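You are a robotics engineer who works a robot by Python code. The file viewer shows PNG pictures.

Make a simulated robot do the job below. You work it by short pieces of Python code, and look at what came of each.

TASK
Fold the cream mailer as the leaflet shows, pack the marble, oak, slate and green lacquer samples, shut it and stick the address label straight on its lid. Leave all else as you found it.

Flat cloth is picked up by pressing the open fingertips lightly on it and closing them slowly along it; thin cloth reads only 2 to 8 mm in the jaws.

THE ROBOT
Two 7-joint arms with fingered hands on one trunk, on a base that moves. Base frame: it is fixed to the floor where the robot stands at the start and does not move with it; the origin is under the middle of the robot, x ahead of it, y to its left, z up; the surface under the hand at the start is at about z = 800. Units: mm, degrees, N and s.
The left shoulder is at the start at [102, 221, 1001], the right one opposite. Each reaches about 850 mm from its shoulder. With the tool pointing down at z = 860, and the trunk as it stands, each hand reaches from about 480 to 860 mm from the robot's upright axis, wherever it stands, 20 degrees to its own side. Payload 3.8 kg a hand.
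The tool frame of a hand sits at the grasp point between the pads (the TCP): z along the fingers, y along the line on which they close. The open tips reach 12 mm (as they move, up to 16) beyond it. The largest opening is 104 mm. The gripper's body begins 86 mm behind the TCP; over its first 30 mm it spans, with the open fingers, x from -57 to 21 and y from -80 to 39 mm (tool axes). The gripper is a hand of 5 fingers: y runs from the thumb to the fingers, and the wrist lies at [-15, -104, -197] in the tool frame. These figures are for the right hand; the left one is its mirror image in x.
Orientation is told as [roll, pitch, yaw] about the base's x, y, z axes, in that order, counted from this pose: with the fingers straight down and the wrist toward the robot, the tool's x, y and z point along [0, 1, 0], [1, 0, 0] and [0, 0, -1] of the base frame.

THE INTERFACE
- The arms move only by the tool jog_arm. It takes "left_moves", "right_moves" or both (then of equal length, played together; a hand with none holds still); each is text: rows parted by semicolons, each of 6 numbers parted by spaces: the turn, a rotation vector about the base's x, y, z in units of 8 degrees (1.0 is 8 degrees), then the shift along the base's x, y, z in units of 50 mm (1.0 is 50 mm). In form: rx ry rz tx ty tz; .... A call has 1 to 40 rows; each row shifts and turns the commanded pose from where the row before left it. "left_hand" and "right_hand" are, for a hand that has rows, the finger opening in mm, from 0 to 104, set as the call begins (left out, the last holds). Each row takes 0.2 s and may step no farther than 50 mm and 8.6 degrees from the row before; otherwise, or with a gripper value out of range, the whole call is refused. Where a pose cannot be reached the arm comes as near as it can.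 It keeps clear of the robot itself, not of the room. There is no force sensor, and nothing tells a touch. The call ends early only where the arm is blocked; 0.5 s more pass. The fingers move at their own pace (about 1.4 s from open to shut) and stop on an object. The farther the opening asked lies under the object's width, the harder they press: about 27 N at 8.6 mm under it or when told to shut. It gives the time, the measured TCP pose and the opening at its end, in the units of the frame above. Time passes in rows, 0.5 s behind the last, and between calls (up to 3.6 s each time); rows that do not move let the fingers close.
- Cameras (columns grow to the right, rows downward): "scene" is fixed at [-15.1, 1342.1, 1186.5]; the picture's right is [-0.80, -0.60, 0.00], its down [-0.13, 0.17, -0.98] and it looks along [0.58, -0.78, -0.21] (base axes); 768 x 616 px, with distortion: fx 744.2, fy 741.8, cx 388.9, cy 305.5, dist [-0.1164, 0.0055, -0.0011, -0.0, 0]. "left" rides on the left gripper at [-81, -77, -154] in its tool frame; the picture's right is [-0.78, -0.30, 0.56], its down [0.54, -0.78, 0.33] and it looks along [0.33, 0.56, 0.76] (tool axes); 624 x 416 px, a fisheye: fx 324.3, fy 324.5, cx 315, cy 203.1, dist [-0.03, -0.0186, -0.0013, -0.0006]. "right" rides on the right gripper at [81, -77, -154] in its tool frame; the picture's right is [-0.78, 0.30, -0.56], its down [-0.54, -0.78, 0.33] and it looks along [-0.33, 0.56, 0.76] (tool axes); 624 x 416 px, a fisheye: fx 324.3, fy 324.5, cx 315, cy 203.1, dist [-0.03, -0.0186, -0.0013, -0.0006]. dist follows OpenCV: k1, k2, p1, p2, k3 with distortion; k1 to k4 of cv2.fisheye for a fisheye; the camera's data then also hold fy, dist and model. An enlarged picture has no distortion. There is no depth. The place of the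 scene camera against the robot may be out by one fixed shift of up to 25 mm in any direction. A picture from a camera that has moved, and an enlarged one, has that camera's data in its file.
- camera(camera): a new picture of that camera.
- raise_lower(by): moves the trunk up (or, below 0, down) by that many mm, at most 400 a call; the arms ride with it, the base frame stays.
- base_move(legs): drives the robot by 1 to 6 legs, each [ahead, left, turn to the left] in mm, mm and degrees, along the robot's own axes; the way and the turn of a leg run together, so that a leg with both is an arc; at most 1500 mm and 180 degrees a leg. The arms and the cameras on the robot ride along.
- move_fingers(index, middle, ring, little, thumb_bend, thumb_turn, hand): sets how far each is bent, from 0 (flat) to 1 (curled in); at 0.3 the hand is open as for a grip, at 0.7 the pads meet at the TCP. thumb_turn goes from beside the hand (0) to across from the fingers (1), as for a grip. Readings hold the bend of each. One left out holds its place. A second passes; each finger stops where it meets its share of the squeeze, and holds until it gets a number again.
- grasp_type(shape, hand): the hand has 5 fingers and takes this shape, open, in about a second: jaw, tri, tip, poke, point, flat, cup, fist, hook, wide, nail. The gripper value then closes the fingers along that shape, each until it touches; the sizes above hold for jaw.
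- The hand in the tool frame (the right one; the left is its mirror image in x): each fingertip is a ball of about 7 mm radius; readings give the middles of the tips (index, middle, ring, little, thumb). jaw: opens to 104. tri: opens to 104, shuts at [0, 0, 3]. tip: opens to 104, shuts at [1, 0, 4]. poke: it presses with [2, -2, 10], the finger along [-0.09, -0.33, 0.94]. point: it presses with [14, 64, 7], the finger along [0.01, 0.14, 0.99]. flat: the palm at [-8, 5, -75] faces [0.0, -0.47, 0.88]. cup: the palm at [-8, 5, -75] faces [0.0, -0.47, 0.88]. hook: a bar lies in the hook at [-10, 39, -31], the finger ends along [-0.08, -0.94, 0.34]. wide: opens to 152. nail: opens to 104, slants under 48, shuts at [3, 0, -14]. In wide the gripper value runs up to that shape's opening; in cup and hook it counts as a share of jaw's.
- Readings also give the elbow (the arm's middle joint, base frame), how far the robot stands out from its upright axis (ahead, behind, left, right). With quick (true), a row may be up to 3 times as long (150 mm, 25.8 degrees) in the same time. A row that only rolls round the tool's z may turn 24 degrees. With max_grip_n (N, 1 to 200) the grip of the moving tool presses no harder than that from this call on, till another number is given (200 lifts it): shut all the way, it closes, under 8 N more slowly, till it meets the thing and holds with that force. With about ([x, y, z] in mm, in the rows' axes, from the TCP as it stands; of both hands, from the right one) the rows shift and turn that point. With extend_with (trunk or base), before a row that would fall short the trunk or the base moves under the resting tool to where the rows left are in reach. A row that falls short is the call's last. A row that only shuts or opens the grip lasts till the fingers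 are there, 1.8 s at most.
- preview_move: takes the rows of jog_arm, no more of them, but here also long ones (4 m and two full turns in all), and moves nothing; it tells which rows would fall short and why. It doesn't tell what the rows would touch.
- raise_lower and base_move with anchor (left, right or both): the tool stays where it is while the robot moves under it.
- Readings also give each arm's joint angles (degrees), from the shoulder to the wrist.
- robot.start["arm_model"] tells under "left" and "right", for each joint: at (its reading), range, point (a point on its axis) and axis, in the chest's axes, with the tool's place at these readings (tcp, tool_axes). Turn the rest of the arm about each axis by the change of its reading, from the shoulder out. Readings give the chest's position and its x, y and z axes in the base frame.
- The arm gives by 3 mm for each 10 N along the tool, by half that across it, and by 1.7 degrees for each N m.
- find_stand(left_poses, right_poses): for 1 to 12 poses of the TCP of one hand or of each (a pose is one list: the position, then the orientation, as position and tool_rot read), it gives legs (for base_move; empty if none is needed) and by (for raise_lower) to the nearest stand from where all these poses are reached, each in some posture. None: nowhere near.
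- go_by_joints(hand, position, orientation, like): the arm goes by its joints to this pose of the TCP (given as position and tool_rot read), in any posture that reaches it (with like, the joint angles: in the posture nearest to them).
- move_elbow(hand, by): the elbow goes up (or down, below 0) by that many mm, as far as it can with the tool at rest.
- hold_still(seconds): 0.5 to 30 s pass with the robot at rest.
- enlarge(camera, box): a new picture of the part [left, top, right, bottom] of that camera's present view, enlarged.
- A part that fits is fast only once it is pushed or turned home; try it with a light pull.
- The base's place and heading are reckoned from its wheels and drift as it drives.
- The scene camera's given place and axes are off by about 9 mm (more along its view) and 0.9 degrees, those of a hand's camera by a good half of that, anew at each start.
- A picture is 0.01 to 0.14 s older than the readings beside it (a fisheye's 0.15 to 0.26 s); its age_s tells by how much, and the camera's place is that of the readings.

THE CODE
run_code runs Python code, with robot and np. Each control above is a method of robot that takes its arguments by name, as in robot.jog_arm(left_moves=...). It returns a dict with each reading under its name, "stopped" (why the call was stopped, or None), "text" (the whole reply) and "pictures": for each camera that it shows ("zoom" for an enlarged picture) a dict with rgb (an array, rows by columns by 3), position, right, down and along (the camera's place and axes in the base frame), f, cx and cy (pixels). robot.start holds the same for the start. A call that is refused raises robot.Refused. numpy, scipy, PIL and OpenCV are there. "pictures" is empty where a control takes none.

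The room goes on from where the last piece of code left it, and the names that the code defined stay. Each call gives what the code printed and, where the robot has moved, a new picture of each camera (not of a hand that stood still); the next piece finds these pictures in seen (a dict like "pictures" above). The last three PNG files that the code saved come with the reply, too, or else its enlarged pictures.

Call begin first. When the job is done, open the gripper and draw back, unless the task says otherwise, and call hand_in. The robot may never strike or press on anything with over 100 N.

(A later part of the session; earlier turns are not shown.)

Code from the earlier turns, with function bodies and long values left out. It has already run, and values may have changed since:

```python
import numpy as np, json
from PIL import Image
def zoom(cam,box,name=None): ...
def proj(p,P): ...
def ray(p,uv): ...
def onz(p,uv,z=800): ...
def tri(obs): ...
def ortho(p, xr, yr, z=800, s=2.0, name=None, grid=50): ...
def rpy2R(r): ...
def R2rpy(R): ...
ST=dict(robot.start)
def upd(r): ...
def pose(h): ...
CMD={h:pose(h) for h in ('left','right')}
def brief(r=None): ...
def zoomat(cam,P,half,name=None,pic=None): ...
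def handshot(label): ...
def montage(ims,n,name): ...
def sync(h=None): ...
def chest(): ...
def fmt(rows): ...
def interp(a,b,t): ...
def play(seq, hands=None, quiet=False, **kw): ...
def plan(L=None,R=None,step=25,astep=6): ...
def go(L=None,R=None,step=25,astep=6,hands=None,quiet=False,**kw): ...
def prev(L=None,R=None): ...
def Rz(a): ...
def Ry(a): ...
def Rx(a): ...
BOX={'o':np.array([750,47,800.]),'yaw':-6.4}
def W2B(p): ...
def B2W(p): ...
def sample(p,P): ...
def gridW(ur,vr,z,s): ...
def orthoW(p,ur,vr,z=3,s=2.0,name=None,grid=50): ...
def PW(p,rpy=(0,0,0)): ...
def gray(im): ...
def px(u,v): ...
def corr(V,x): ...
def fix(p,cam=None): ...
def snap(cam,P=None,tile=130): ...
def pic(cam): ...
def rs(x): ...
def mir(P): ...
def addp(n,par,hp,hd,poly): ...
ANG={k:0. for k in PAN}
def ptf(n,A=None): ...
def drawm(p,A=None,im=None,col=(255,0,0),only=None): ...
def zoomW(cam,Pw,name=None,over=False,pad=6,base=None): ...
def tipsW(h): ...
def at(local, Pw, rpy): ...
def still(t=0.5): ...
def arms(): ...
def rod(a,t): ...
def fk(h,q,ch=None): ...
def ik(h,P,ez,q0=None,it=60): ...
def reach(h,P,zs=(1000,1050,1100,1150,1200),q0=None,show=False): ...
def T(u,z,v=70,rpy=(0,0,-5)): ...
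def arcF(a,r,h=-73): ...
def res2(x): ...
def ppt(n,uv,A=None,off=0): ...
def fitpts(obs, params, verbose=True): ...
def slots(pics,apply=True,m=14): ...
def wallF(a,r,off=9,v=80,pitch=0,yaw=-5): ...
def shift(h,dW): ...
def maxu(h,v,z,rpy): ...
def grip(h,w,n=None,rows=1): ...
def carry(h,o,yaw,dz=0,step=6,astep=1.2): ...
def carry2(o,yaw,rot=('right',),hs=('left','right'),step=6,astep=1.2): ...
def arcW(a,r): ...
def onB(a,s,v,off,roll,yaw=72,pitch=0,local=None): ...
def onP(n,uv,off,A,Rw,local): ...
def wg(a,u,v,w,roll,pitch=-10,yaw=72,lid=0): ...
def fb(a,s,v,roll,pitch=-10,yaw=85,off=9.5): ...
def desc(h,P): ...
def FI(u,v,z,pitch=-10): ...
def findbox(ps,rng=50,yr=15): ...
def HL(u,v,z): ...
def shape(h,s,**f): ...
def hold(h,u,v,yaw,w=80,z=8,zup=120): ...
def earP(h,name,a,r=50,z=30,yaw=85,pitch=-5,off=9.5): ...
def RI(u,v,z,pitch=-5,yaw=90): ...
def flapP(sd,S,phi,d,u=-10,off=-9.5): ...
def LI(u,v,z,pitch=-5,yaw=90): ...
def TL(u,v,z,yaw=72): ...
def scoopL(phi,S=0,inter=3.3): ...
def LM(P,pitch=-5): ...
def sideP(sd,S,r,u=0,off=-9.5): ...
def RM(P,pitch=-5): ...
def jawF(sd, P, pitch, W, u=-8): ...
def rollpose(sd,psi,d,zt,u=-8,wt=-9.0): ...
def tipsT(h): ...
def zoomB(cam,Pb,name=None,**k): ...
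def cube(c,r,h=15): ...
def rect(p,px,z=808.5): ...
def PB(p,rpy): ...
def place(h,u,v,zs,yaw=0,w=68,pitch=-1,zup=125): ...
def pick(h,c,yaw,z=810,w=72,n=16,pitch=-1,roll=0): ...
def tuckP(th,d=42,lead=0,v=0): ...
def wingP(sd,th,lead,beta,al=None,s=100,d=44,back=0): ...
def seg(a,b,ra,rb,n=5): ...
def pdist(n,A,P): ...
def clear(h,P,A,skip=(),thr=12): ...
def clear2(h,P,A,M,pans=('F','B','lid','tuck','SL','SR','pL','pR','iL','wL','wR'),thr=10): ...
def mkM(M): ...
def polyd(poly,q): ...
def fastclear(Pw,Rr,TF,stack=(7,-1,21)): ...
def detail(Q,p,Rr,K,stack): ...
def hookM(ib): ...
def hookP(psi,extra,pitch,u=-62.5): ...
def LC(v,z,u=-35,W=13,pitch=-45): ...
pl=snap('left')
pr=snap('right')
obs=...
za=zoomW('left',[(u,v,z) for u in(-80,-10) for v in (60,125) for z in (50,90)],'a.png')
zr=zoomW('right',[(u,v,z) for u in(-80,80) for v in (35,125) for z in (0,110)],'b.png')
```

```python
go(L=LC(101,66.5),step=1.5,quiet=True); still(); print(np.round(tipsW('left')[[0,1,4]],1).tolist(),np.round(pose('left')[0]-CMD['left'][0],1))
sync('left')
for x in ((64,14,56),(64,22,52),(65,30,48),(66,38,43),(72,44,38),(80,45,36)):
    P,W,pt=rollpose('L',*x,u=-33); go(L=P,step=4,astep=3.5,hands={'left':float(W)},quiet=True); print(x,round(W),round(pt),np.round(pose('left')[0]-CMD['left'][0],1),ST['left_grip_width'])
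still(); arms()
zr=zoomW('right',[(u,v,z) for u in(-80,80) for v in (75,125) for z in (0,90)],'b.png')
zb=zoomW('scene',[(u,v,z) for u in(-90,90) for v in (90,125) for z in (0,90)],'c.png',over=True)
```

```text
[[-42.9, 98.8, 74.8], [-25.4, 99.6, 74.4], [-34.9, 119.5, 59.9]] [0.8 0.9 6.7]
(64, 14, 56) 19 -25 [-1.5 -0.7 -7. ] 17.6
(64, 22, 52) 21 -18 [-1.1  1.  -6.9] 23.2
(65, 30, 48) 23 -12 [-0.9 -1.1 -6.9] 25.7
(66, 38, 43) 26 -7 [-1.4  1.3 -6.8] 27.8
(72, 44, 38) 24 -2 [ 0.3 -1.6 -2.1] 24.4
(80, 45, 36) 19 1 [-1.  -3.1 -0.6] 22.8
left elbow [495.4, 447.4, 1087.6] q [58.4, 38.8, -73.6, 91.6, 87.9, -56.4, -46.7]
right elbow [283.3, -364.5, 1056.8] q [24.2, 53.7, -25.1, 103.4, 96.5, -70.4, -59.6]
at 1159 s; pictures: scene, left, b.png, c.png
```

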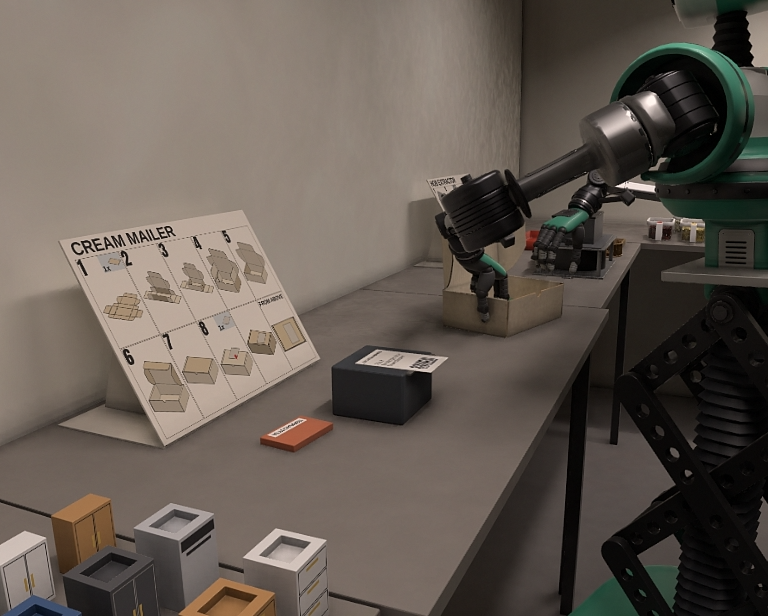

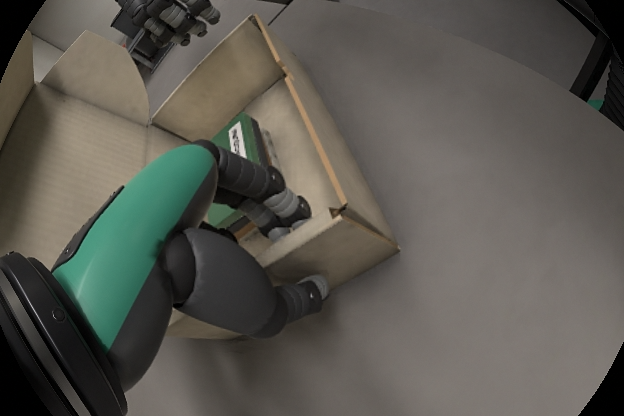

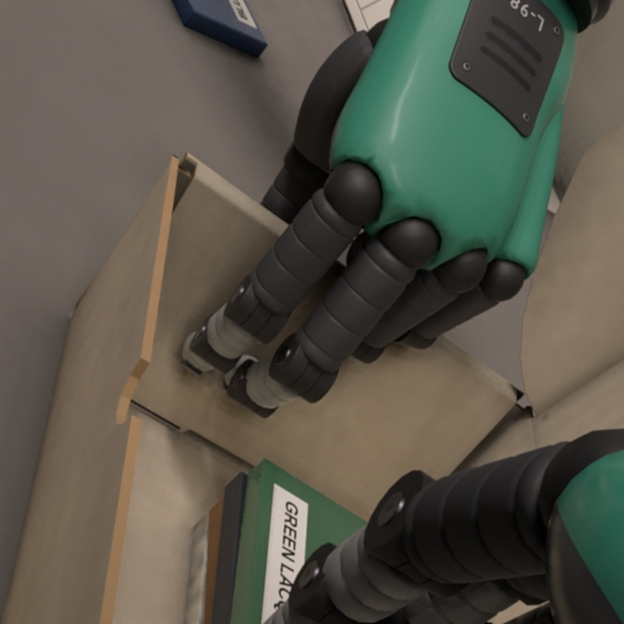

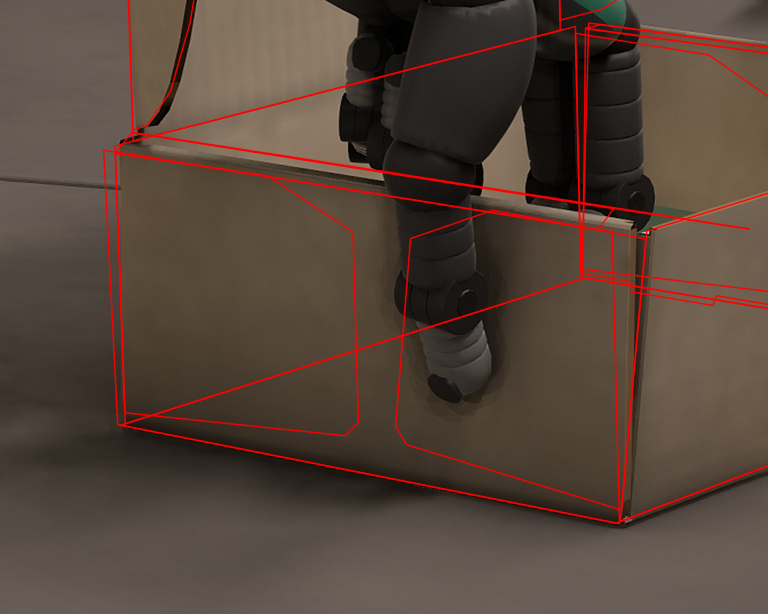

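```python
P,W,pt=rollpose('L',88,45,35,u=-33); go(L=P,step=3,astep=3,hands={'left':12.0},quiet=True); still()
print(ST['left_grip_width'],np.round(pose('left')[0]-CMD['left'][0],1))
TB=[(u,v,z) for u in(-70,10) for v in (90,112) for z in (0,15)]
zoomW('right',TB,'a.png')
grip('left',7,rows=3); still(); print(ST['left_grip_width'],np.round(pose('left')[0]-CMD['left'][0],1))
zoomW('right',TB,'b.png')
zb=zoomW('scene',[(u,v,z) for u in(-85,-60) for v in (95,120) for z in (60,85)],'c.png',over=False)
```

```text
19.4 [-1.3 -4.5  0.8]
grip left 18.7 None
18.7 [-1.2 -4.3  0.8]
at 1161 s; pictures: scene, left, a.png, b.png, c.png
```

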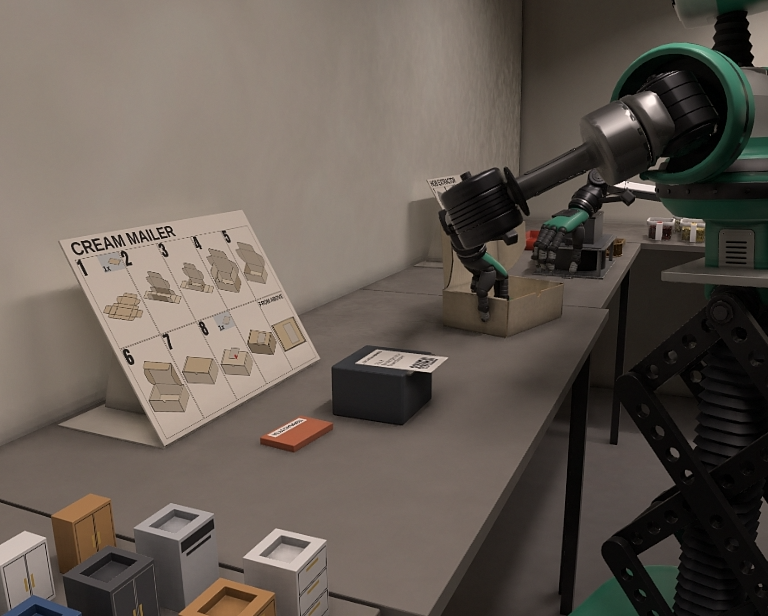

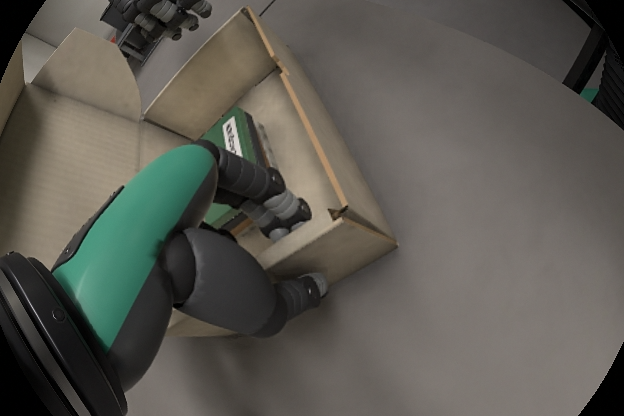

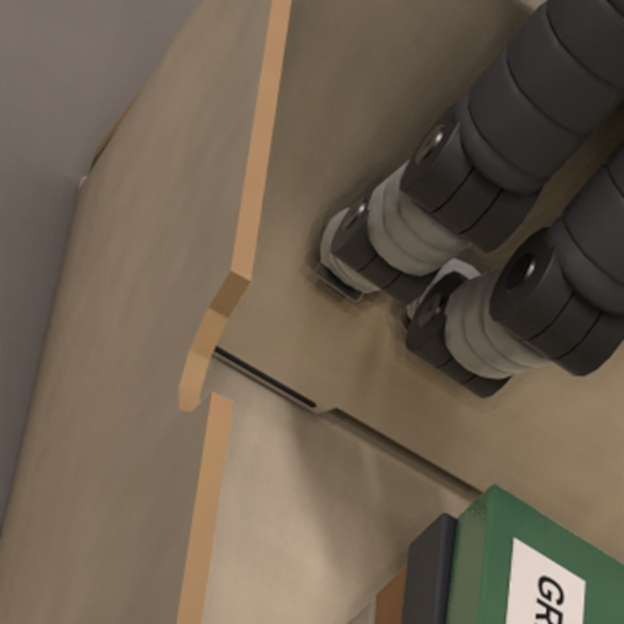

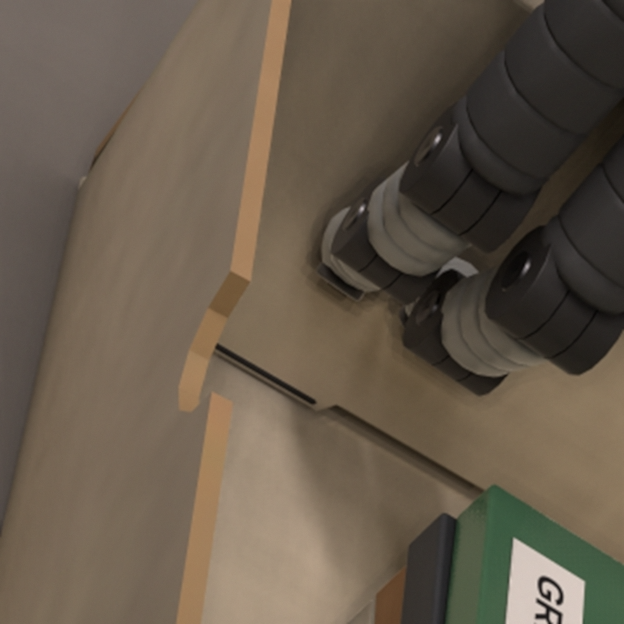

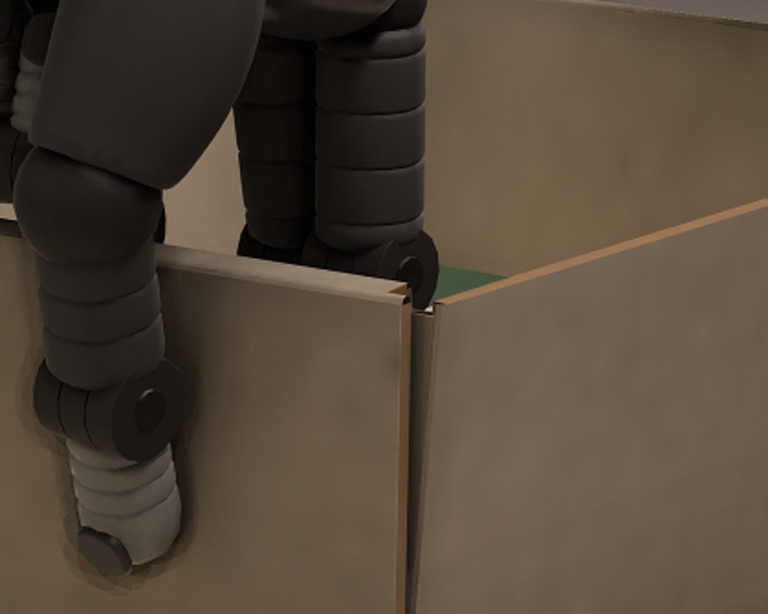

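```python
p,Rm=CMD['left']; Pup=(p+np.array([0,0,8.0]),Rm)
go(L=Pup,step=1.5,quiet=True); still(); print(ST['left_grip_width'],np.round(pose('left')[0]-CMD['left'][0],1),np.round(tipsW('left'),1).tolist())
zoomW('right',TB,'a.png')
zb=zoomW('scene',[(u,v,z) for u in(-85,-60) for v in (95,120) for z in (60,85)],'c.png',over=False)
```

```text
17.4 [-1.  -2.2 -6.2] [[-41.4, 90.6, 34.7], [-25.6, 91.2, 36.3], [-8.0, 103.5, 105.4], [2.2, 106.3, 110.5], [-33.8, 119.9, 38.6]]
at 1163 s; pictures: scene, a.png, c.png
```

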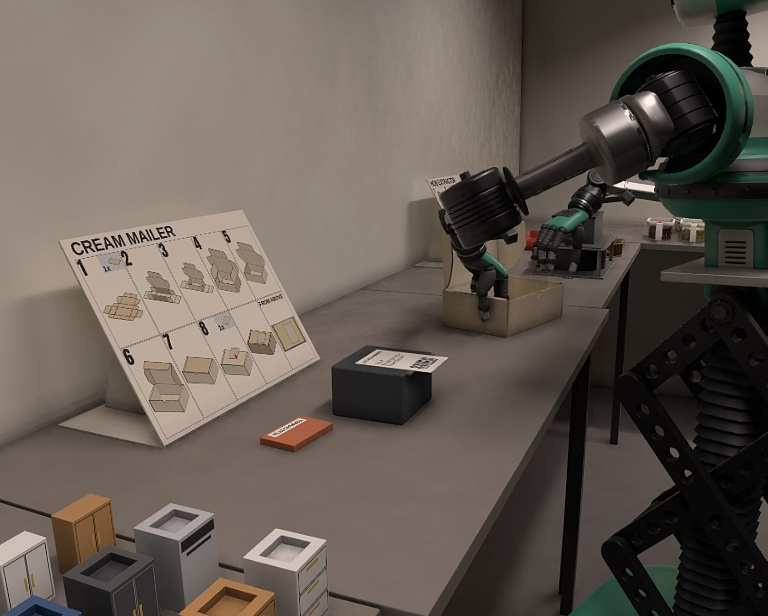

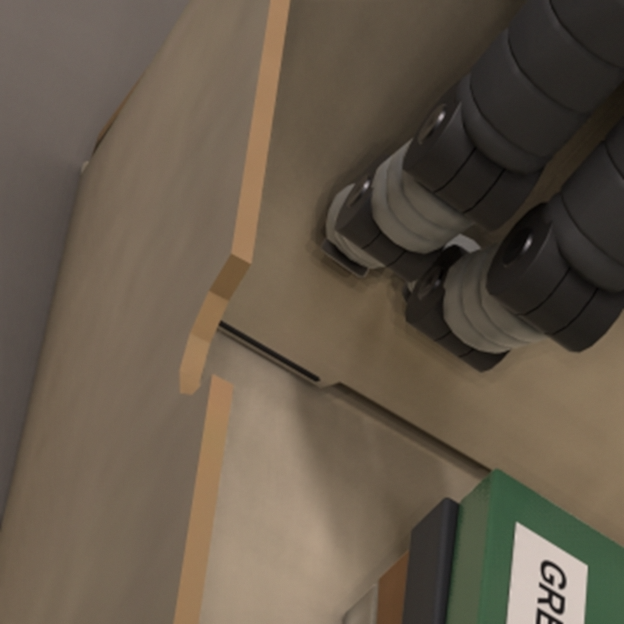

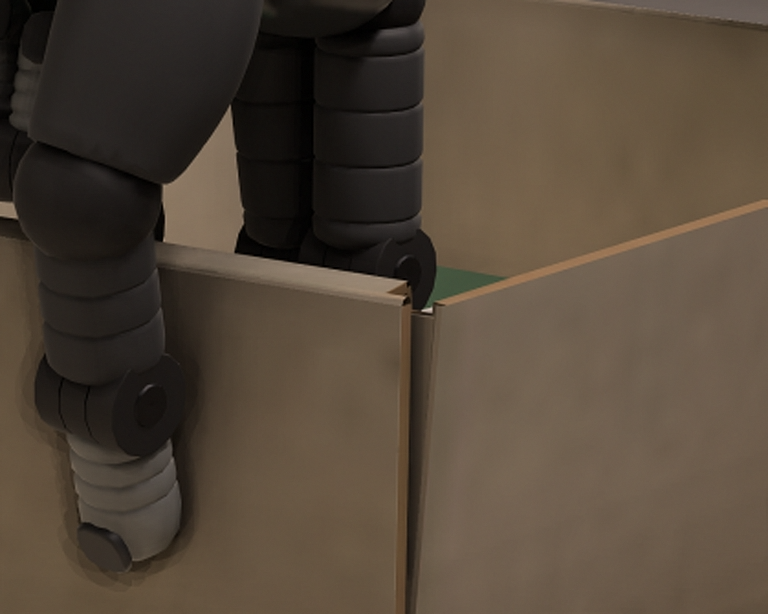

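```python
grip('left',0,n=200,rows=5); still(1.0); print(ST['left_grip_width'],np.round(pose('left')[0]-CMD['left'][0],1),np.round(tipsW('left'),1)[[0,1,4]].tolist())
zoomW('right',TB,'a.png')
zb=zoomW('scene',[(u,v,z) for u in(-85,-60) for v in (95,120) for z in (60,85)],'c.png',over=False)
```

```text
grip left 17.4 None
17.4 [-1.  -2.2 -6.2] [[-41.4, 90.6, 34.7], [-25.6, 91.2, 36.3], [-33.8, 119.9, 38.6]]
at 1165 s; pictures: scene, a.png, c.png
```

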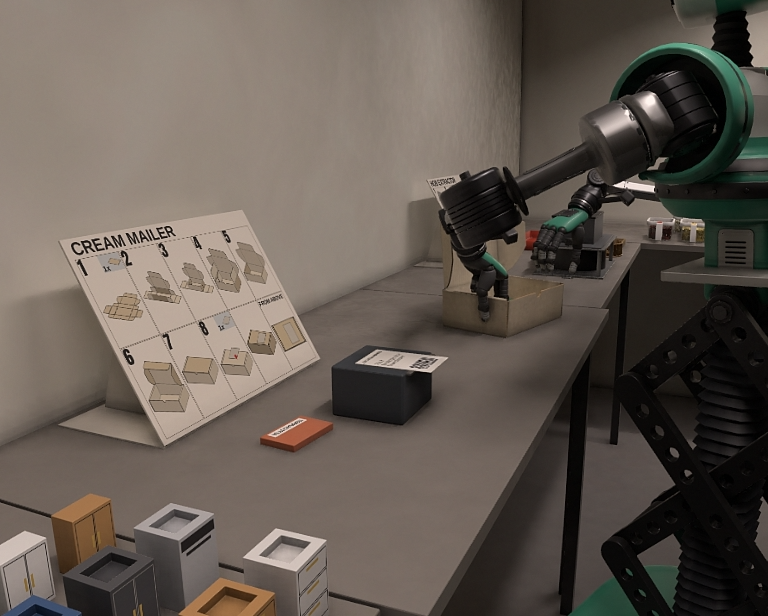

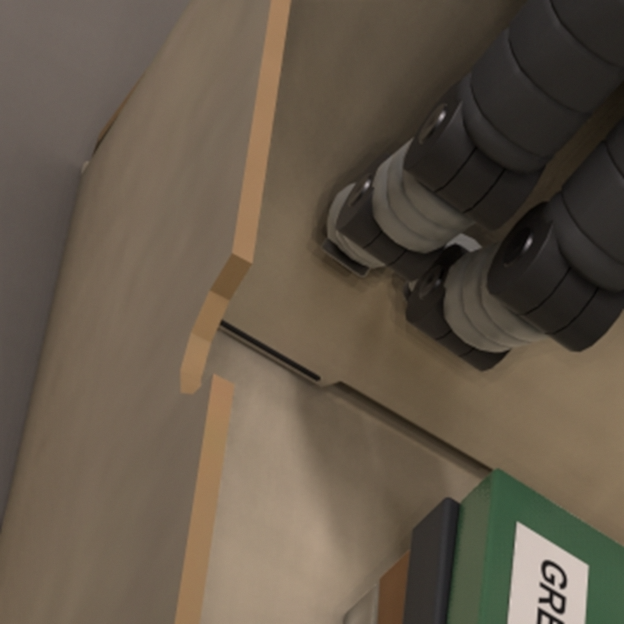

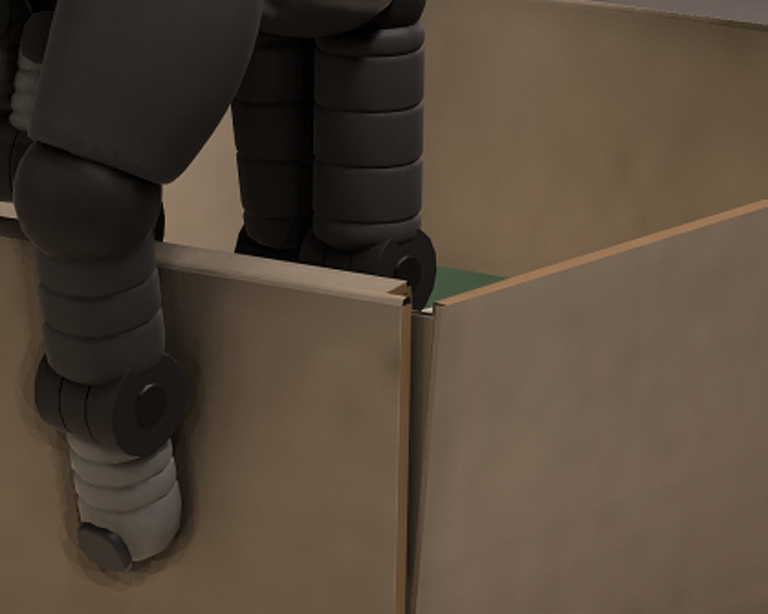

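```python
p,Rm=CMD['left']; c=p+Rm@np.array([0,0,3.5])
def tiltL(pitch,dz=0,dv=0):
    R=Rz(BOX['yaw'])@rpy2R((0,pitch,-90)); return (c+np.array([0,0,dz])+Rz(BOX['yaw'])@np.array([0,dv,0])-R@np.array([0,0,3.5]),R)
grip('left',9,rows=1)
for pt,dz in ((-1,1.5),(-6,3),(-10,4)):
    go(L=tiltL(pt,dz),step=1.5,astep=1.5,quiet=True); still(); print(pt,ST['left_grip_width'],np.round(pose('left')[0]-CMD['left'][0],1),np.round(tipsW('left'),1)[[0,1,4]].tolist())
    if ST['left_grip_width']<13: break
zoomW('right',TB,'a.png')
zb=zoomW('scene',[(u,v,z) for u in(-90,90) for v in (90,125) for z in (0,90)],'c.png',over=False)
```

```text
grip left 17.4 None
-1 16.1 [-1.5 -0.3 -6.8] [[-42.3, 93.1, 37.4], [-23.8, 93.7, 37.9], [-34.7, 121.9, 37.9]]
-6 15.4 [-0.8 -0.5 -7.4] [[-41.6, 93.1, 39.5], [-24.4, 94.9, 40.7], [-34.1, 121.4, 38.6]]
-10 15.4 [-1.3  0.3 -8.2] [[-42.3, 94.0, 40.7], [-25.1, 95.8, 41.8], [-34.6, 122.1, 37.7]]
at 1171 s; pictures: scene, left, a.png, c.png
```

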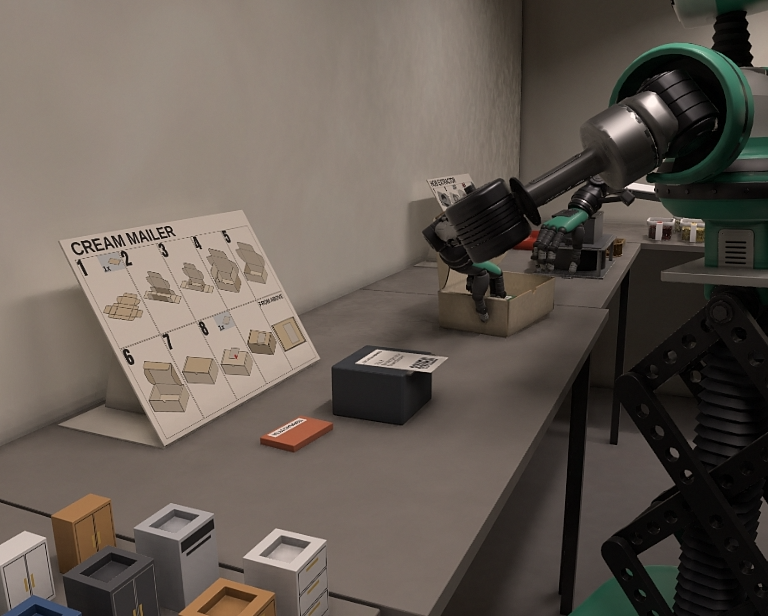

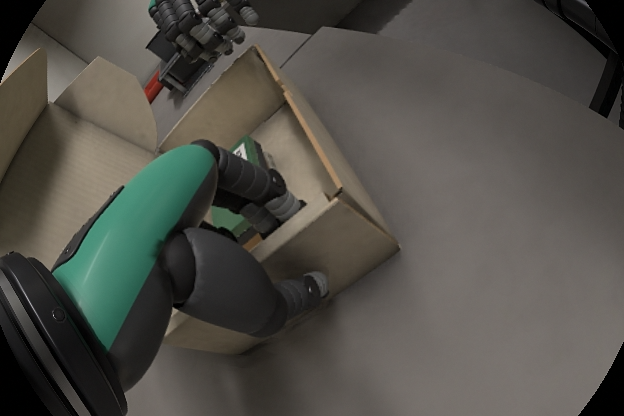

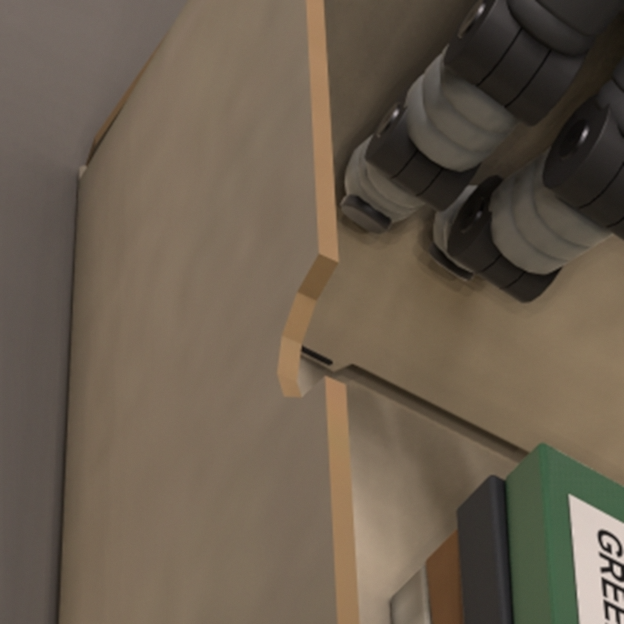

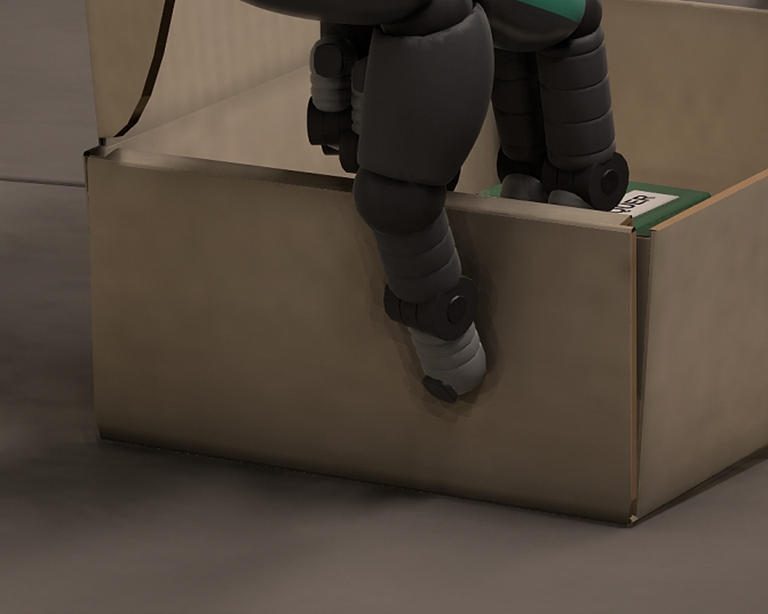

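```python
go(L=[tiltL(-4,2),tiltL(2,0.5)],step=1.5,astep=1.2,quiet=True); still()
grip('left',24,rows=3); grip('left',40,rows=3); still(); sync('left')
zoomW('right',[(u,v,z) for u in(-80,80) for v in (-60,125) for z in (0,90)],'a.png')
zb=zoomW('scene',[(u,v,z) for u in(-90,90) for v in (-125,125) for z in (0,90)],'c.png',over=True)
```

```text
grip left 22.3 None
grip left 40.9 None
at 1177 s; pictures: scene, left, a.png, c.png
```

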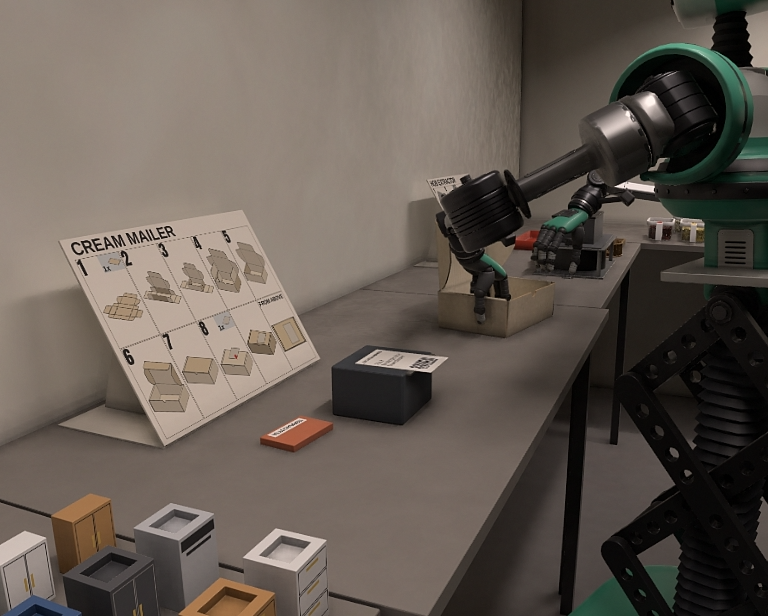

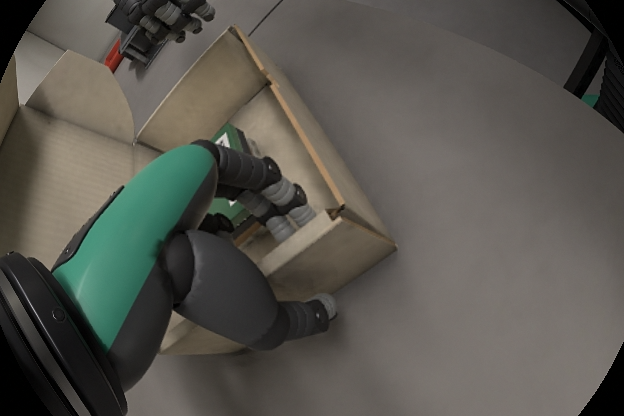

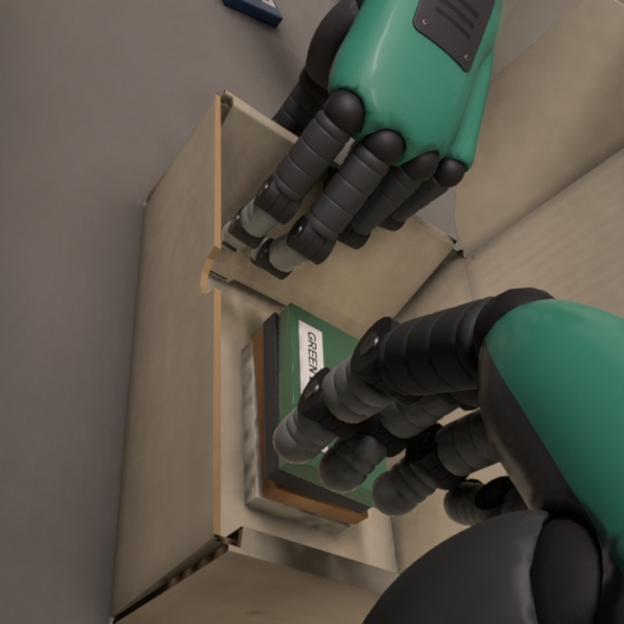

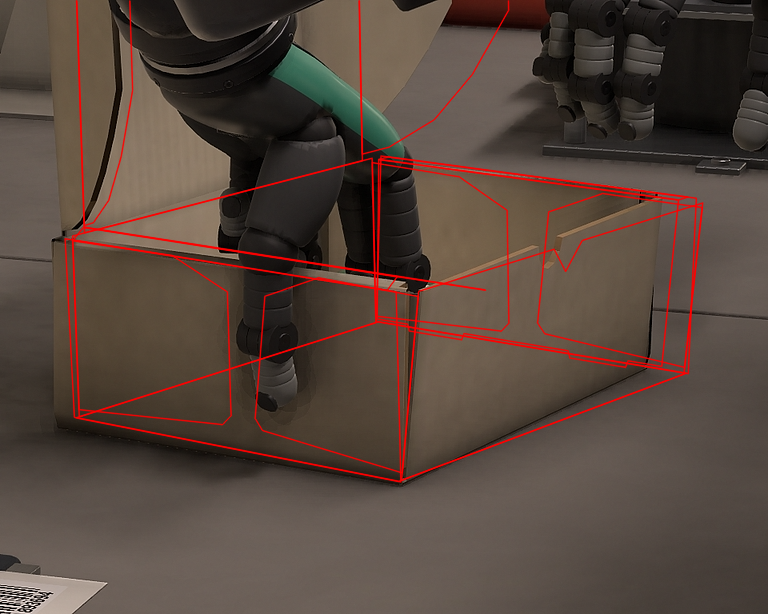

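```python
obs=[(zb,(403,484),'floor',(-78,113.5),-1.5),(zb,(650,367),'floor',(-78,-113.5),-1.5),(zb,(57,427),'floor',(78,114),-1.5),(zb,(420,292),'F',(-152,111)),(zb,(660,199),'F',(-152,-111))]
ANG.update(SL=90,pL=86,iL=80); fitpts(obs,['F','pose']); print(BOX,np.round(tipsW('left')[[0,1,4]],1).tolist())
p,Rm=CMD['left']
go(L=[(p+np.array([0,0,20]),Rm)],step=4,quiet=True); still()
zr=zoomW('right',[(u,v,z) for u in(-80,80) for v in (60,125) for z in (0,90)],'a.png',over=True)
print(np.round(tipsW('left')[[0,1,4]],1).tolist())
```

```text
{'F': 86.8} pose [8.7 5.9 5. ] res [0.4 1.1 0.1 0.8 1.2]
{'o': array([705.22131571,  -8.41456127, 800.        ]), 'yaw': np.float64(0.4042195486541402)} [[-44.8, 78.8, 33.0], [-26.5, 76.7, 32.7], [-31.5, 131.2, 37.6]]
[[-44.4, 80.7, 53.1], [-26.1, 78.7, 52.8], [-31.2, 133.2, 57.7]]
at 1179 s; pictures: scene, left, a.png
```

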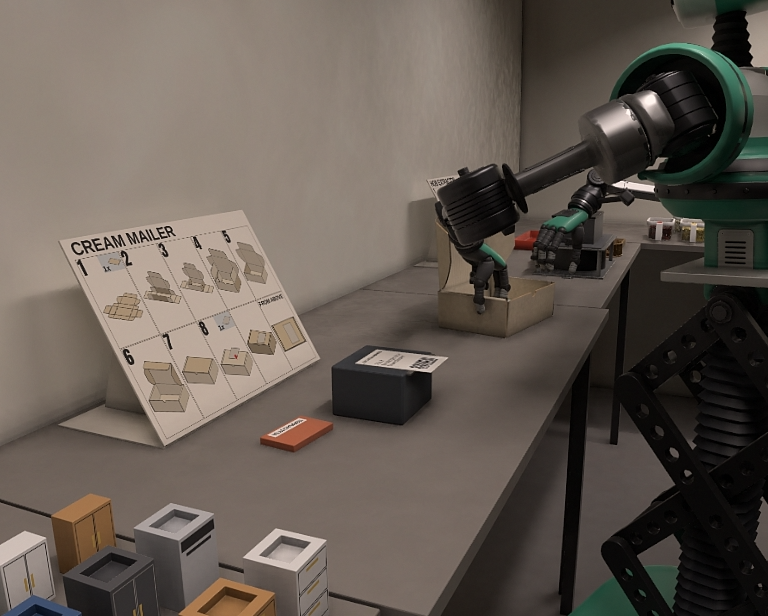

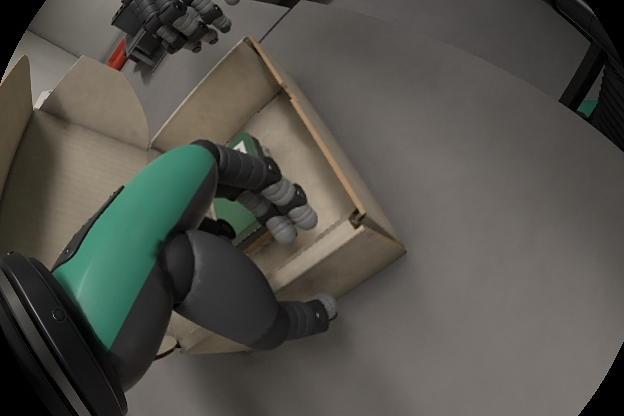

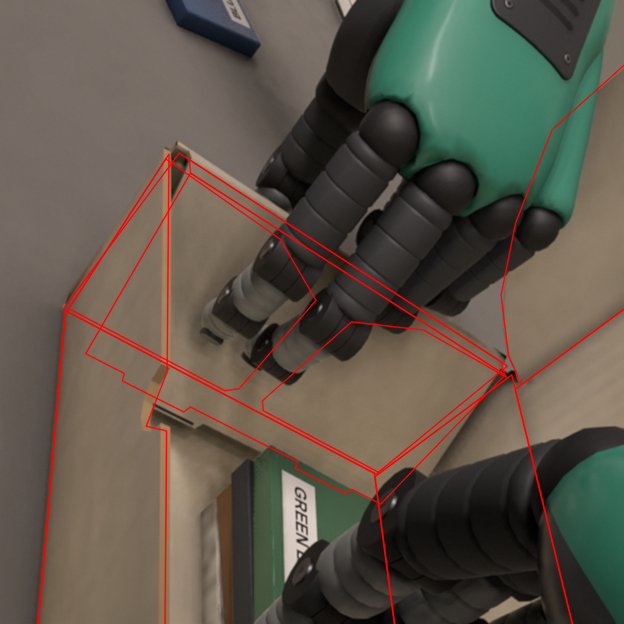

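```python
p,Rm=CMD['left']
go(L=[(p+np.array([0,0,25]),Rm),PW((-40,125,125),(0,-5,-90)),PW((-45,200,150),(0,-20,-90))],step=6,astep=4,quiet=True); still()
shape('left','jaw'); grip('left',60)
zb=zoomW('scene',[(u,v,z) for u in(-90,90) for v in (-125,150) for z in (0,90)],'a.png',over=False)
za=zoomW('left',[(u,v,z) for u in(-85,0) for v in (40,150) for z in (0,85)],'b.png',over=False)
zr=zoomW('right',[(u,v,z) for u in(-80,80) for v in (-60,140) for z in (0,90)],'c.png',over=False)
```

```text
left jaw [[-6.1, 57.5, 3.0], [10.7, 58.5, 3.7], [27.5, 60.0, -0.4], [43.7, 55.2, -18.5], [0.1, -58.5, 1.7]]
grip left 60.4 None
at 1189 s; pictures: scene, left, a.png, b.png, c.png
```

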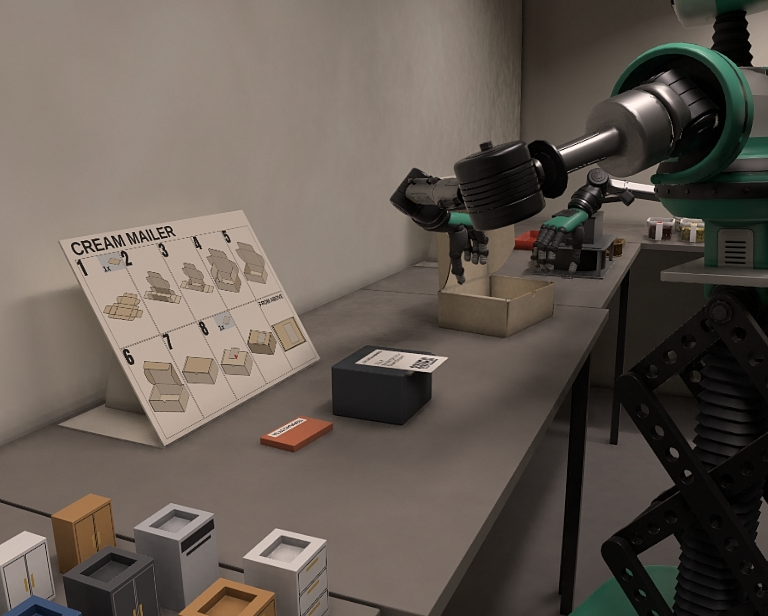

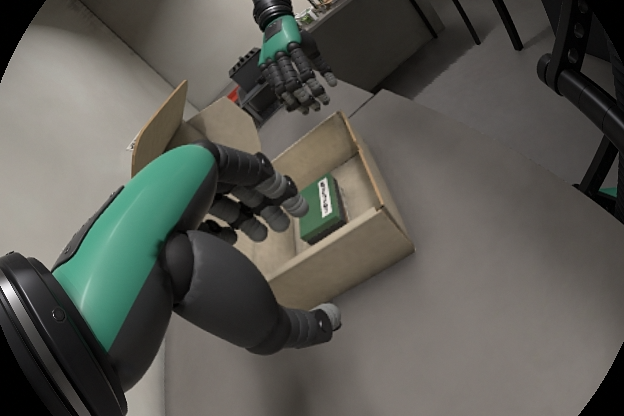

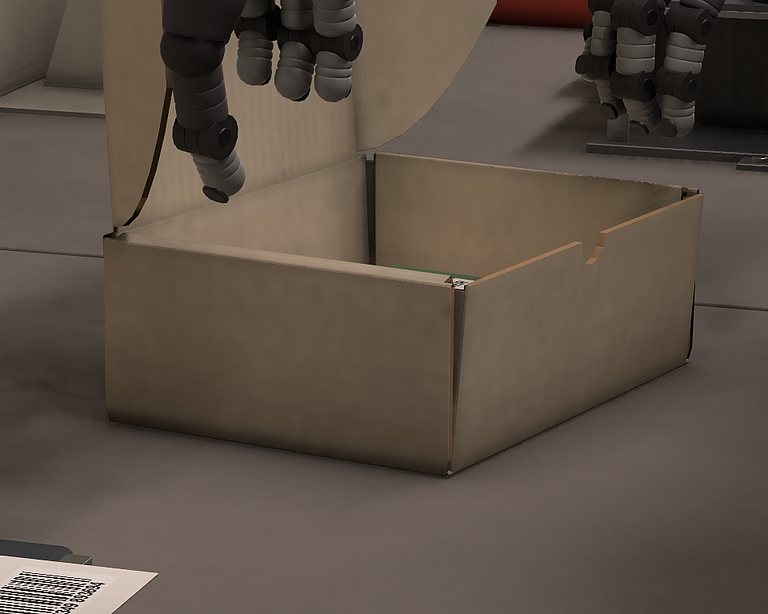

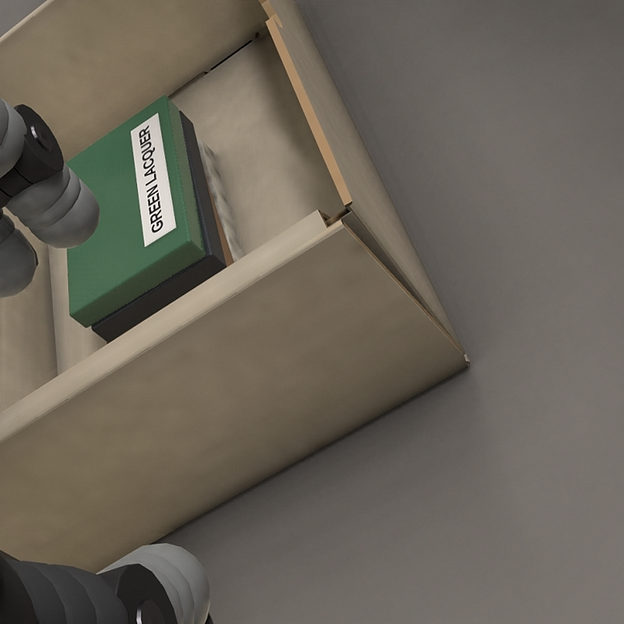

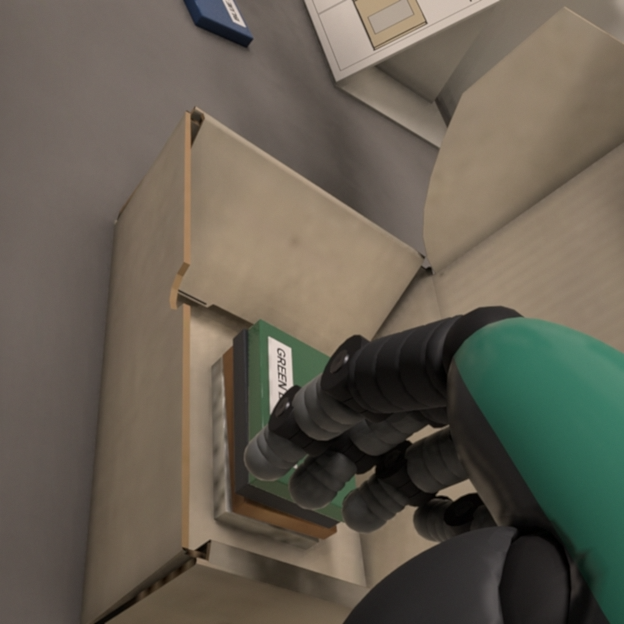

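```python
ANG.update(SL=89,pL=82,iL=68)
obs=[(zb,(449,476),'floor',(-78,113.5),-1.5),(zb,(689,362),'floor',(-78,-113.5),-1.5),(zb,(107,419),'floor',(78,114),-1.5),(zb,(467,285),'F',(-152,111)),(zb,(703,195),'F',(-152,-111)),
     (zb,(452,289),'SL',(-78,189)),(za,(319,210),'pL',(-74,197)),(za,(342,222),'SL',(-78,189)),(za,(467,364),'floor',(-78,113.5),-1.5),(zr,(208,305),'iL',(-28,272)),(zr,(203,118),'pL',(-74,197))]
fitpts(obs,['F','SL','pL','iL','pose']); print(BOX,np.round(ppt('iL',(0,272)),1))
print('green',[np.round(B2W(onz(za,q,839)),1) for q in [(166,97),(191,240),(70,318)]])
sync('right'); sync('left')
go(R=[PW((5,-25,125),(0,0,15))],step=15,astep=6,hands={'right':8},quiet=True); still(); sync('right')
go(R=[PW((5,-22,60),(0,0,15))],step=10,quiet=True); still(); sync('right')
go(R=[PW((5,-22,45),(0,0,15))],step=3); still(); print(np.round(tipsW('right'),1).tolist())
```

```text
{'F': 86.1, 'SL': 86.1, 'pL': 88.7, 'iL': 61.2} pose [-0.4  2.2  0.2] res [1.  1.  1.1 0.6 0.3 1.7 0.3 0.4 1.6 0.2 0.3]
{'o': array([704.80082236,  -6.24238168, 800.        ]), 'yaw': np.float64(0.565116682318882)} [ 0.  68.3 15.8]
green [array([-20.6, -46. ,  39. ]), array([-16.6,  42.1,  39. ]), array([38.6, 41.3, 39. ])]
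t=1196.0 stop=None
 l p=[656.7, 194.0, 949.7] rot=[-0.3, -19.9, -89.9] w=59.8 err=[-0.6  0.6  0.4] aerr=[0. 0. 0.]
 r p=[710.6, -27.8, 855.0] rot=[0.2, -0.3, 15.5] w=9.1 err=[ 0.6  0.4 10. ] aerr=[ 0.3 -0.2 -0.1]
[[14.9, -12.6, 51.2], [19.5, -29.4, 50.7], [24.5, -46.1, 55.6], [29.7, -59.8, 68.0], [-4.8, -24.5, 52.4]]
at 1196 s; pictures: scene, right
```

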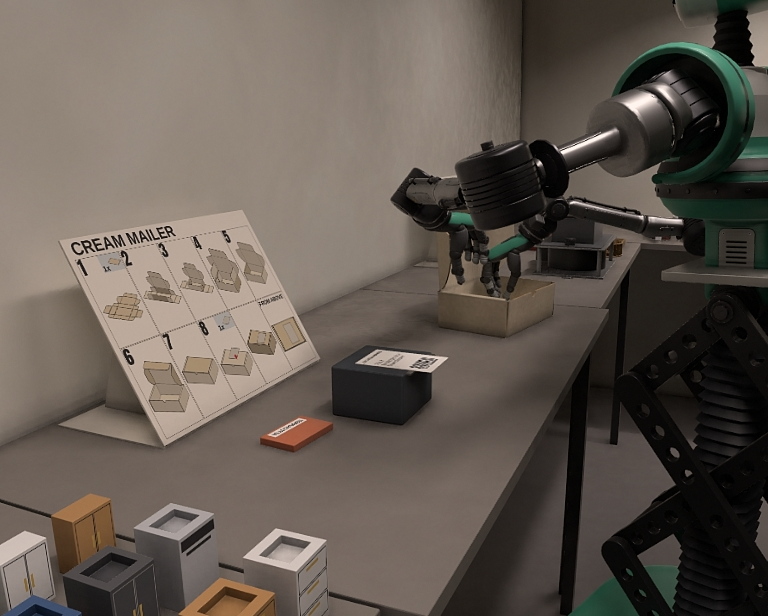

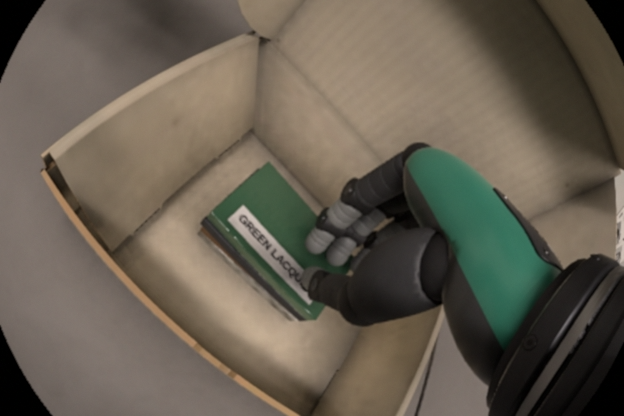

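```python
go(R=[PW((5,-22,49.5),(0,0,15))],step=3,quiet=True)
P0,W0,pt0=rollpose('L',50,36,48,u=-33)
go(L=[(P0[0]+np.array([0,0,70]),P0[1])],step=14,astep=5,hands={'left':float(W0+8)},quiet=True); still(); sync('left')
go(L=[P0],step=7,quiet=True)
for x in ((57,40,44),(63,47,36),(68,53,27),(73,57,22),(80,58,19),(88,58,19)):
    P,W,pt=rollpose('L',*x,u=-33); go(L=P,step=4,astep=3.5,hands={'left':float(W)},quiet=True); print(x,round(W),round(pt),np.round(pose('left')[0]-CMD['left'][0],1),ST['left_grip_width'])
still(); print(np.round(tipsW('left'),1).tolist())
zoomW('right',[(u,v,z) for u in(-60,60) for v in (95,112) for z in (0,8)],'a.png',over=False)
zb=zoomW('scene',[(u,v,z) for u in(-90,90) for v in (90,125) for z in (0,90)],'c.png',over=False)
```

```text
(57, 40, 44) 32 -9 [ 0.6  3.5 -2.7] 28.0
(63, 47, 36) 31 -7 [ 1.6 -1.3  0.9] 31.0
(68, 53, 27) 30 -8 [-0.  -0.2  1.4] 30.7
(73, 57, 22) 27 -6 [ 0.1 -0.1  1.8] 28.0
(80, 58, 19) 21 -6 [2.4 0.3 1.4] 20.7
(88, 58, 19) 13 -2 [0.1 0.1 2.5] 16.4
[[-37.9, 95.1, 21.7], [-20.6, 94.9, 22.2], [-4.5, 95.0, 25.0], [10.9, 94.8, 36.6], [-33.1, 115.8, 23.2]]
at 1210 s; pictures: scene, right, left, a.png, c.png
```

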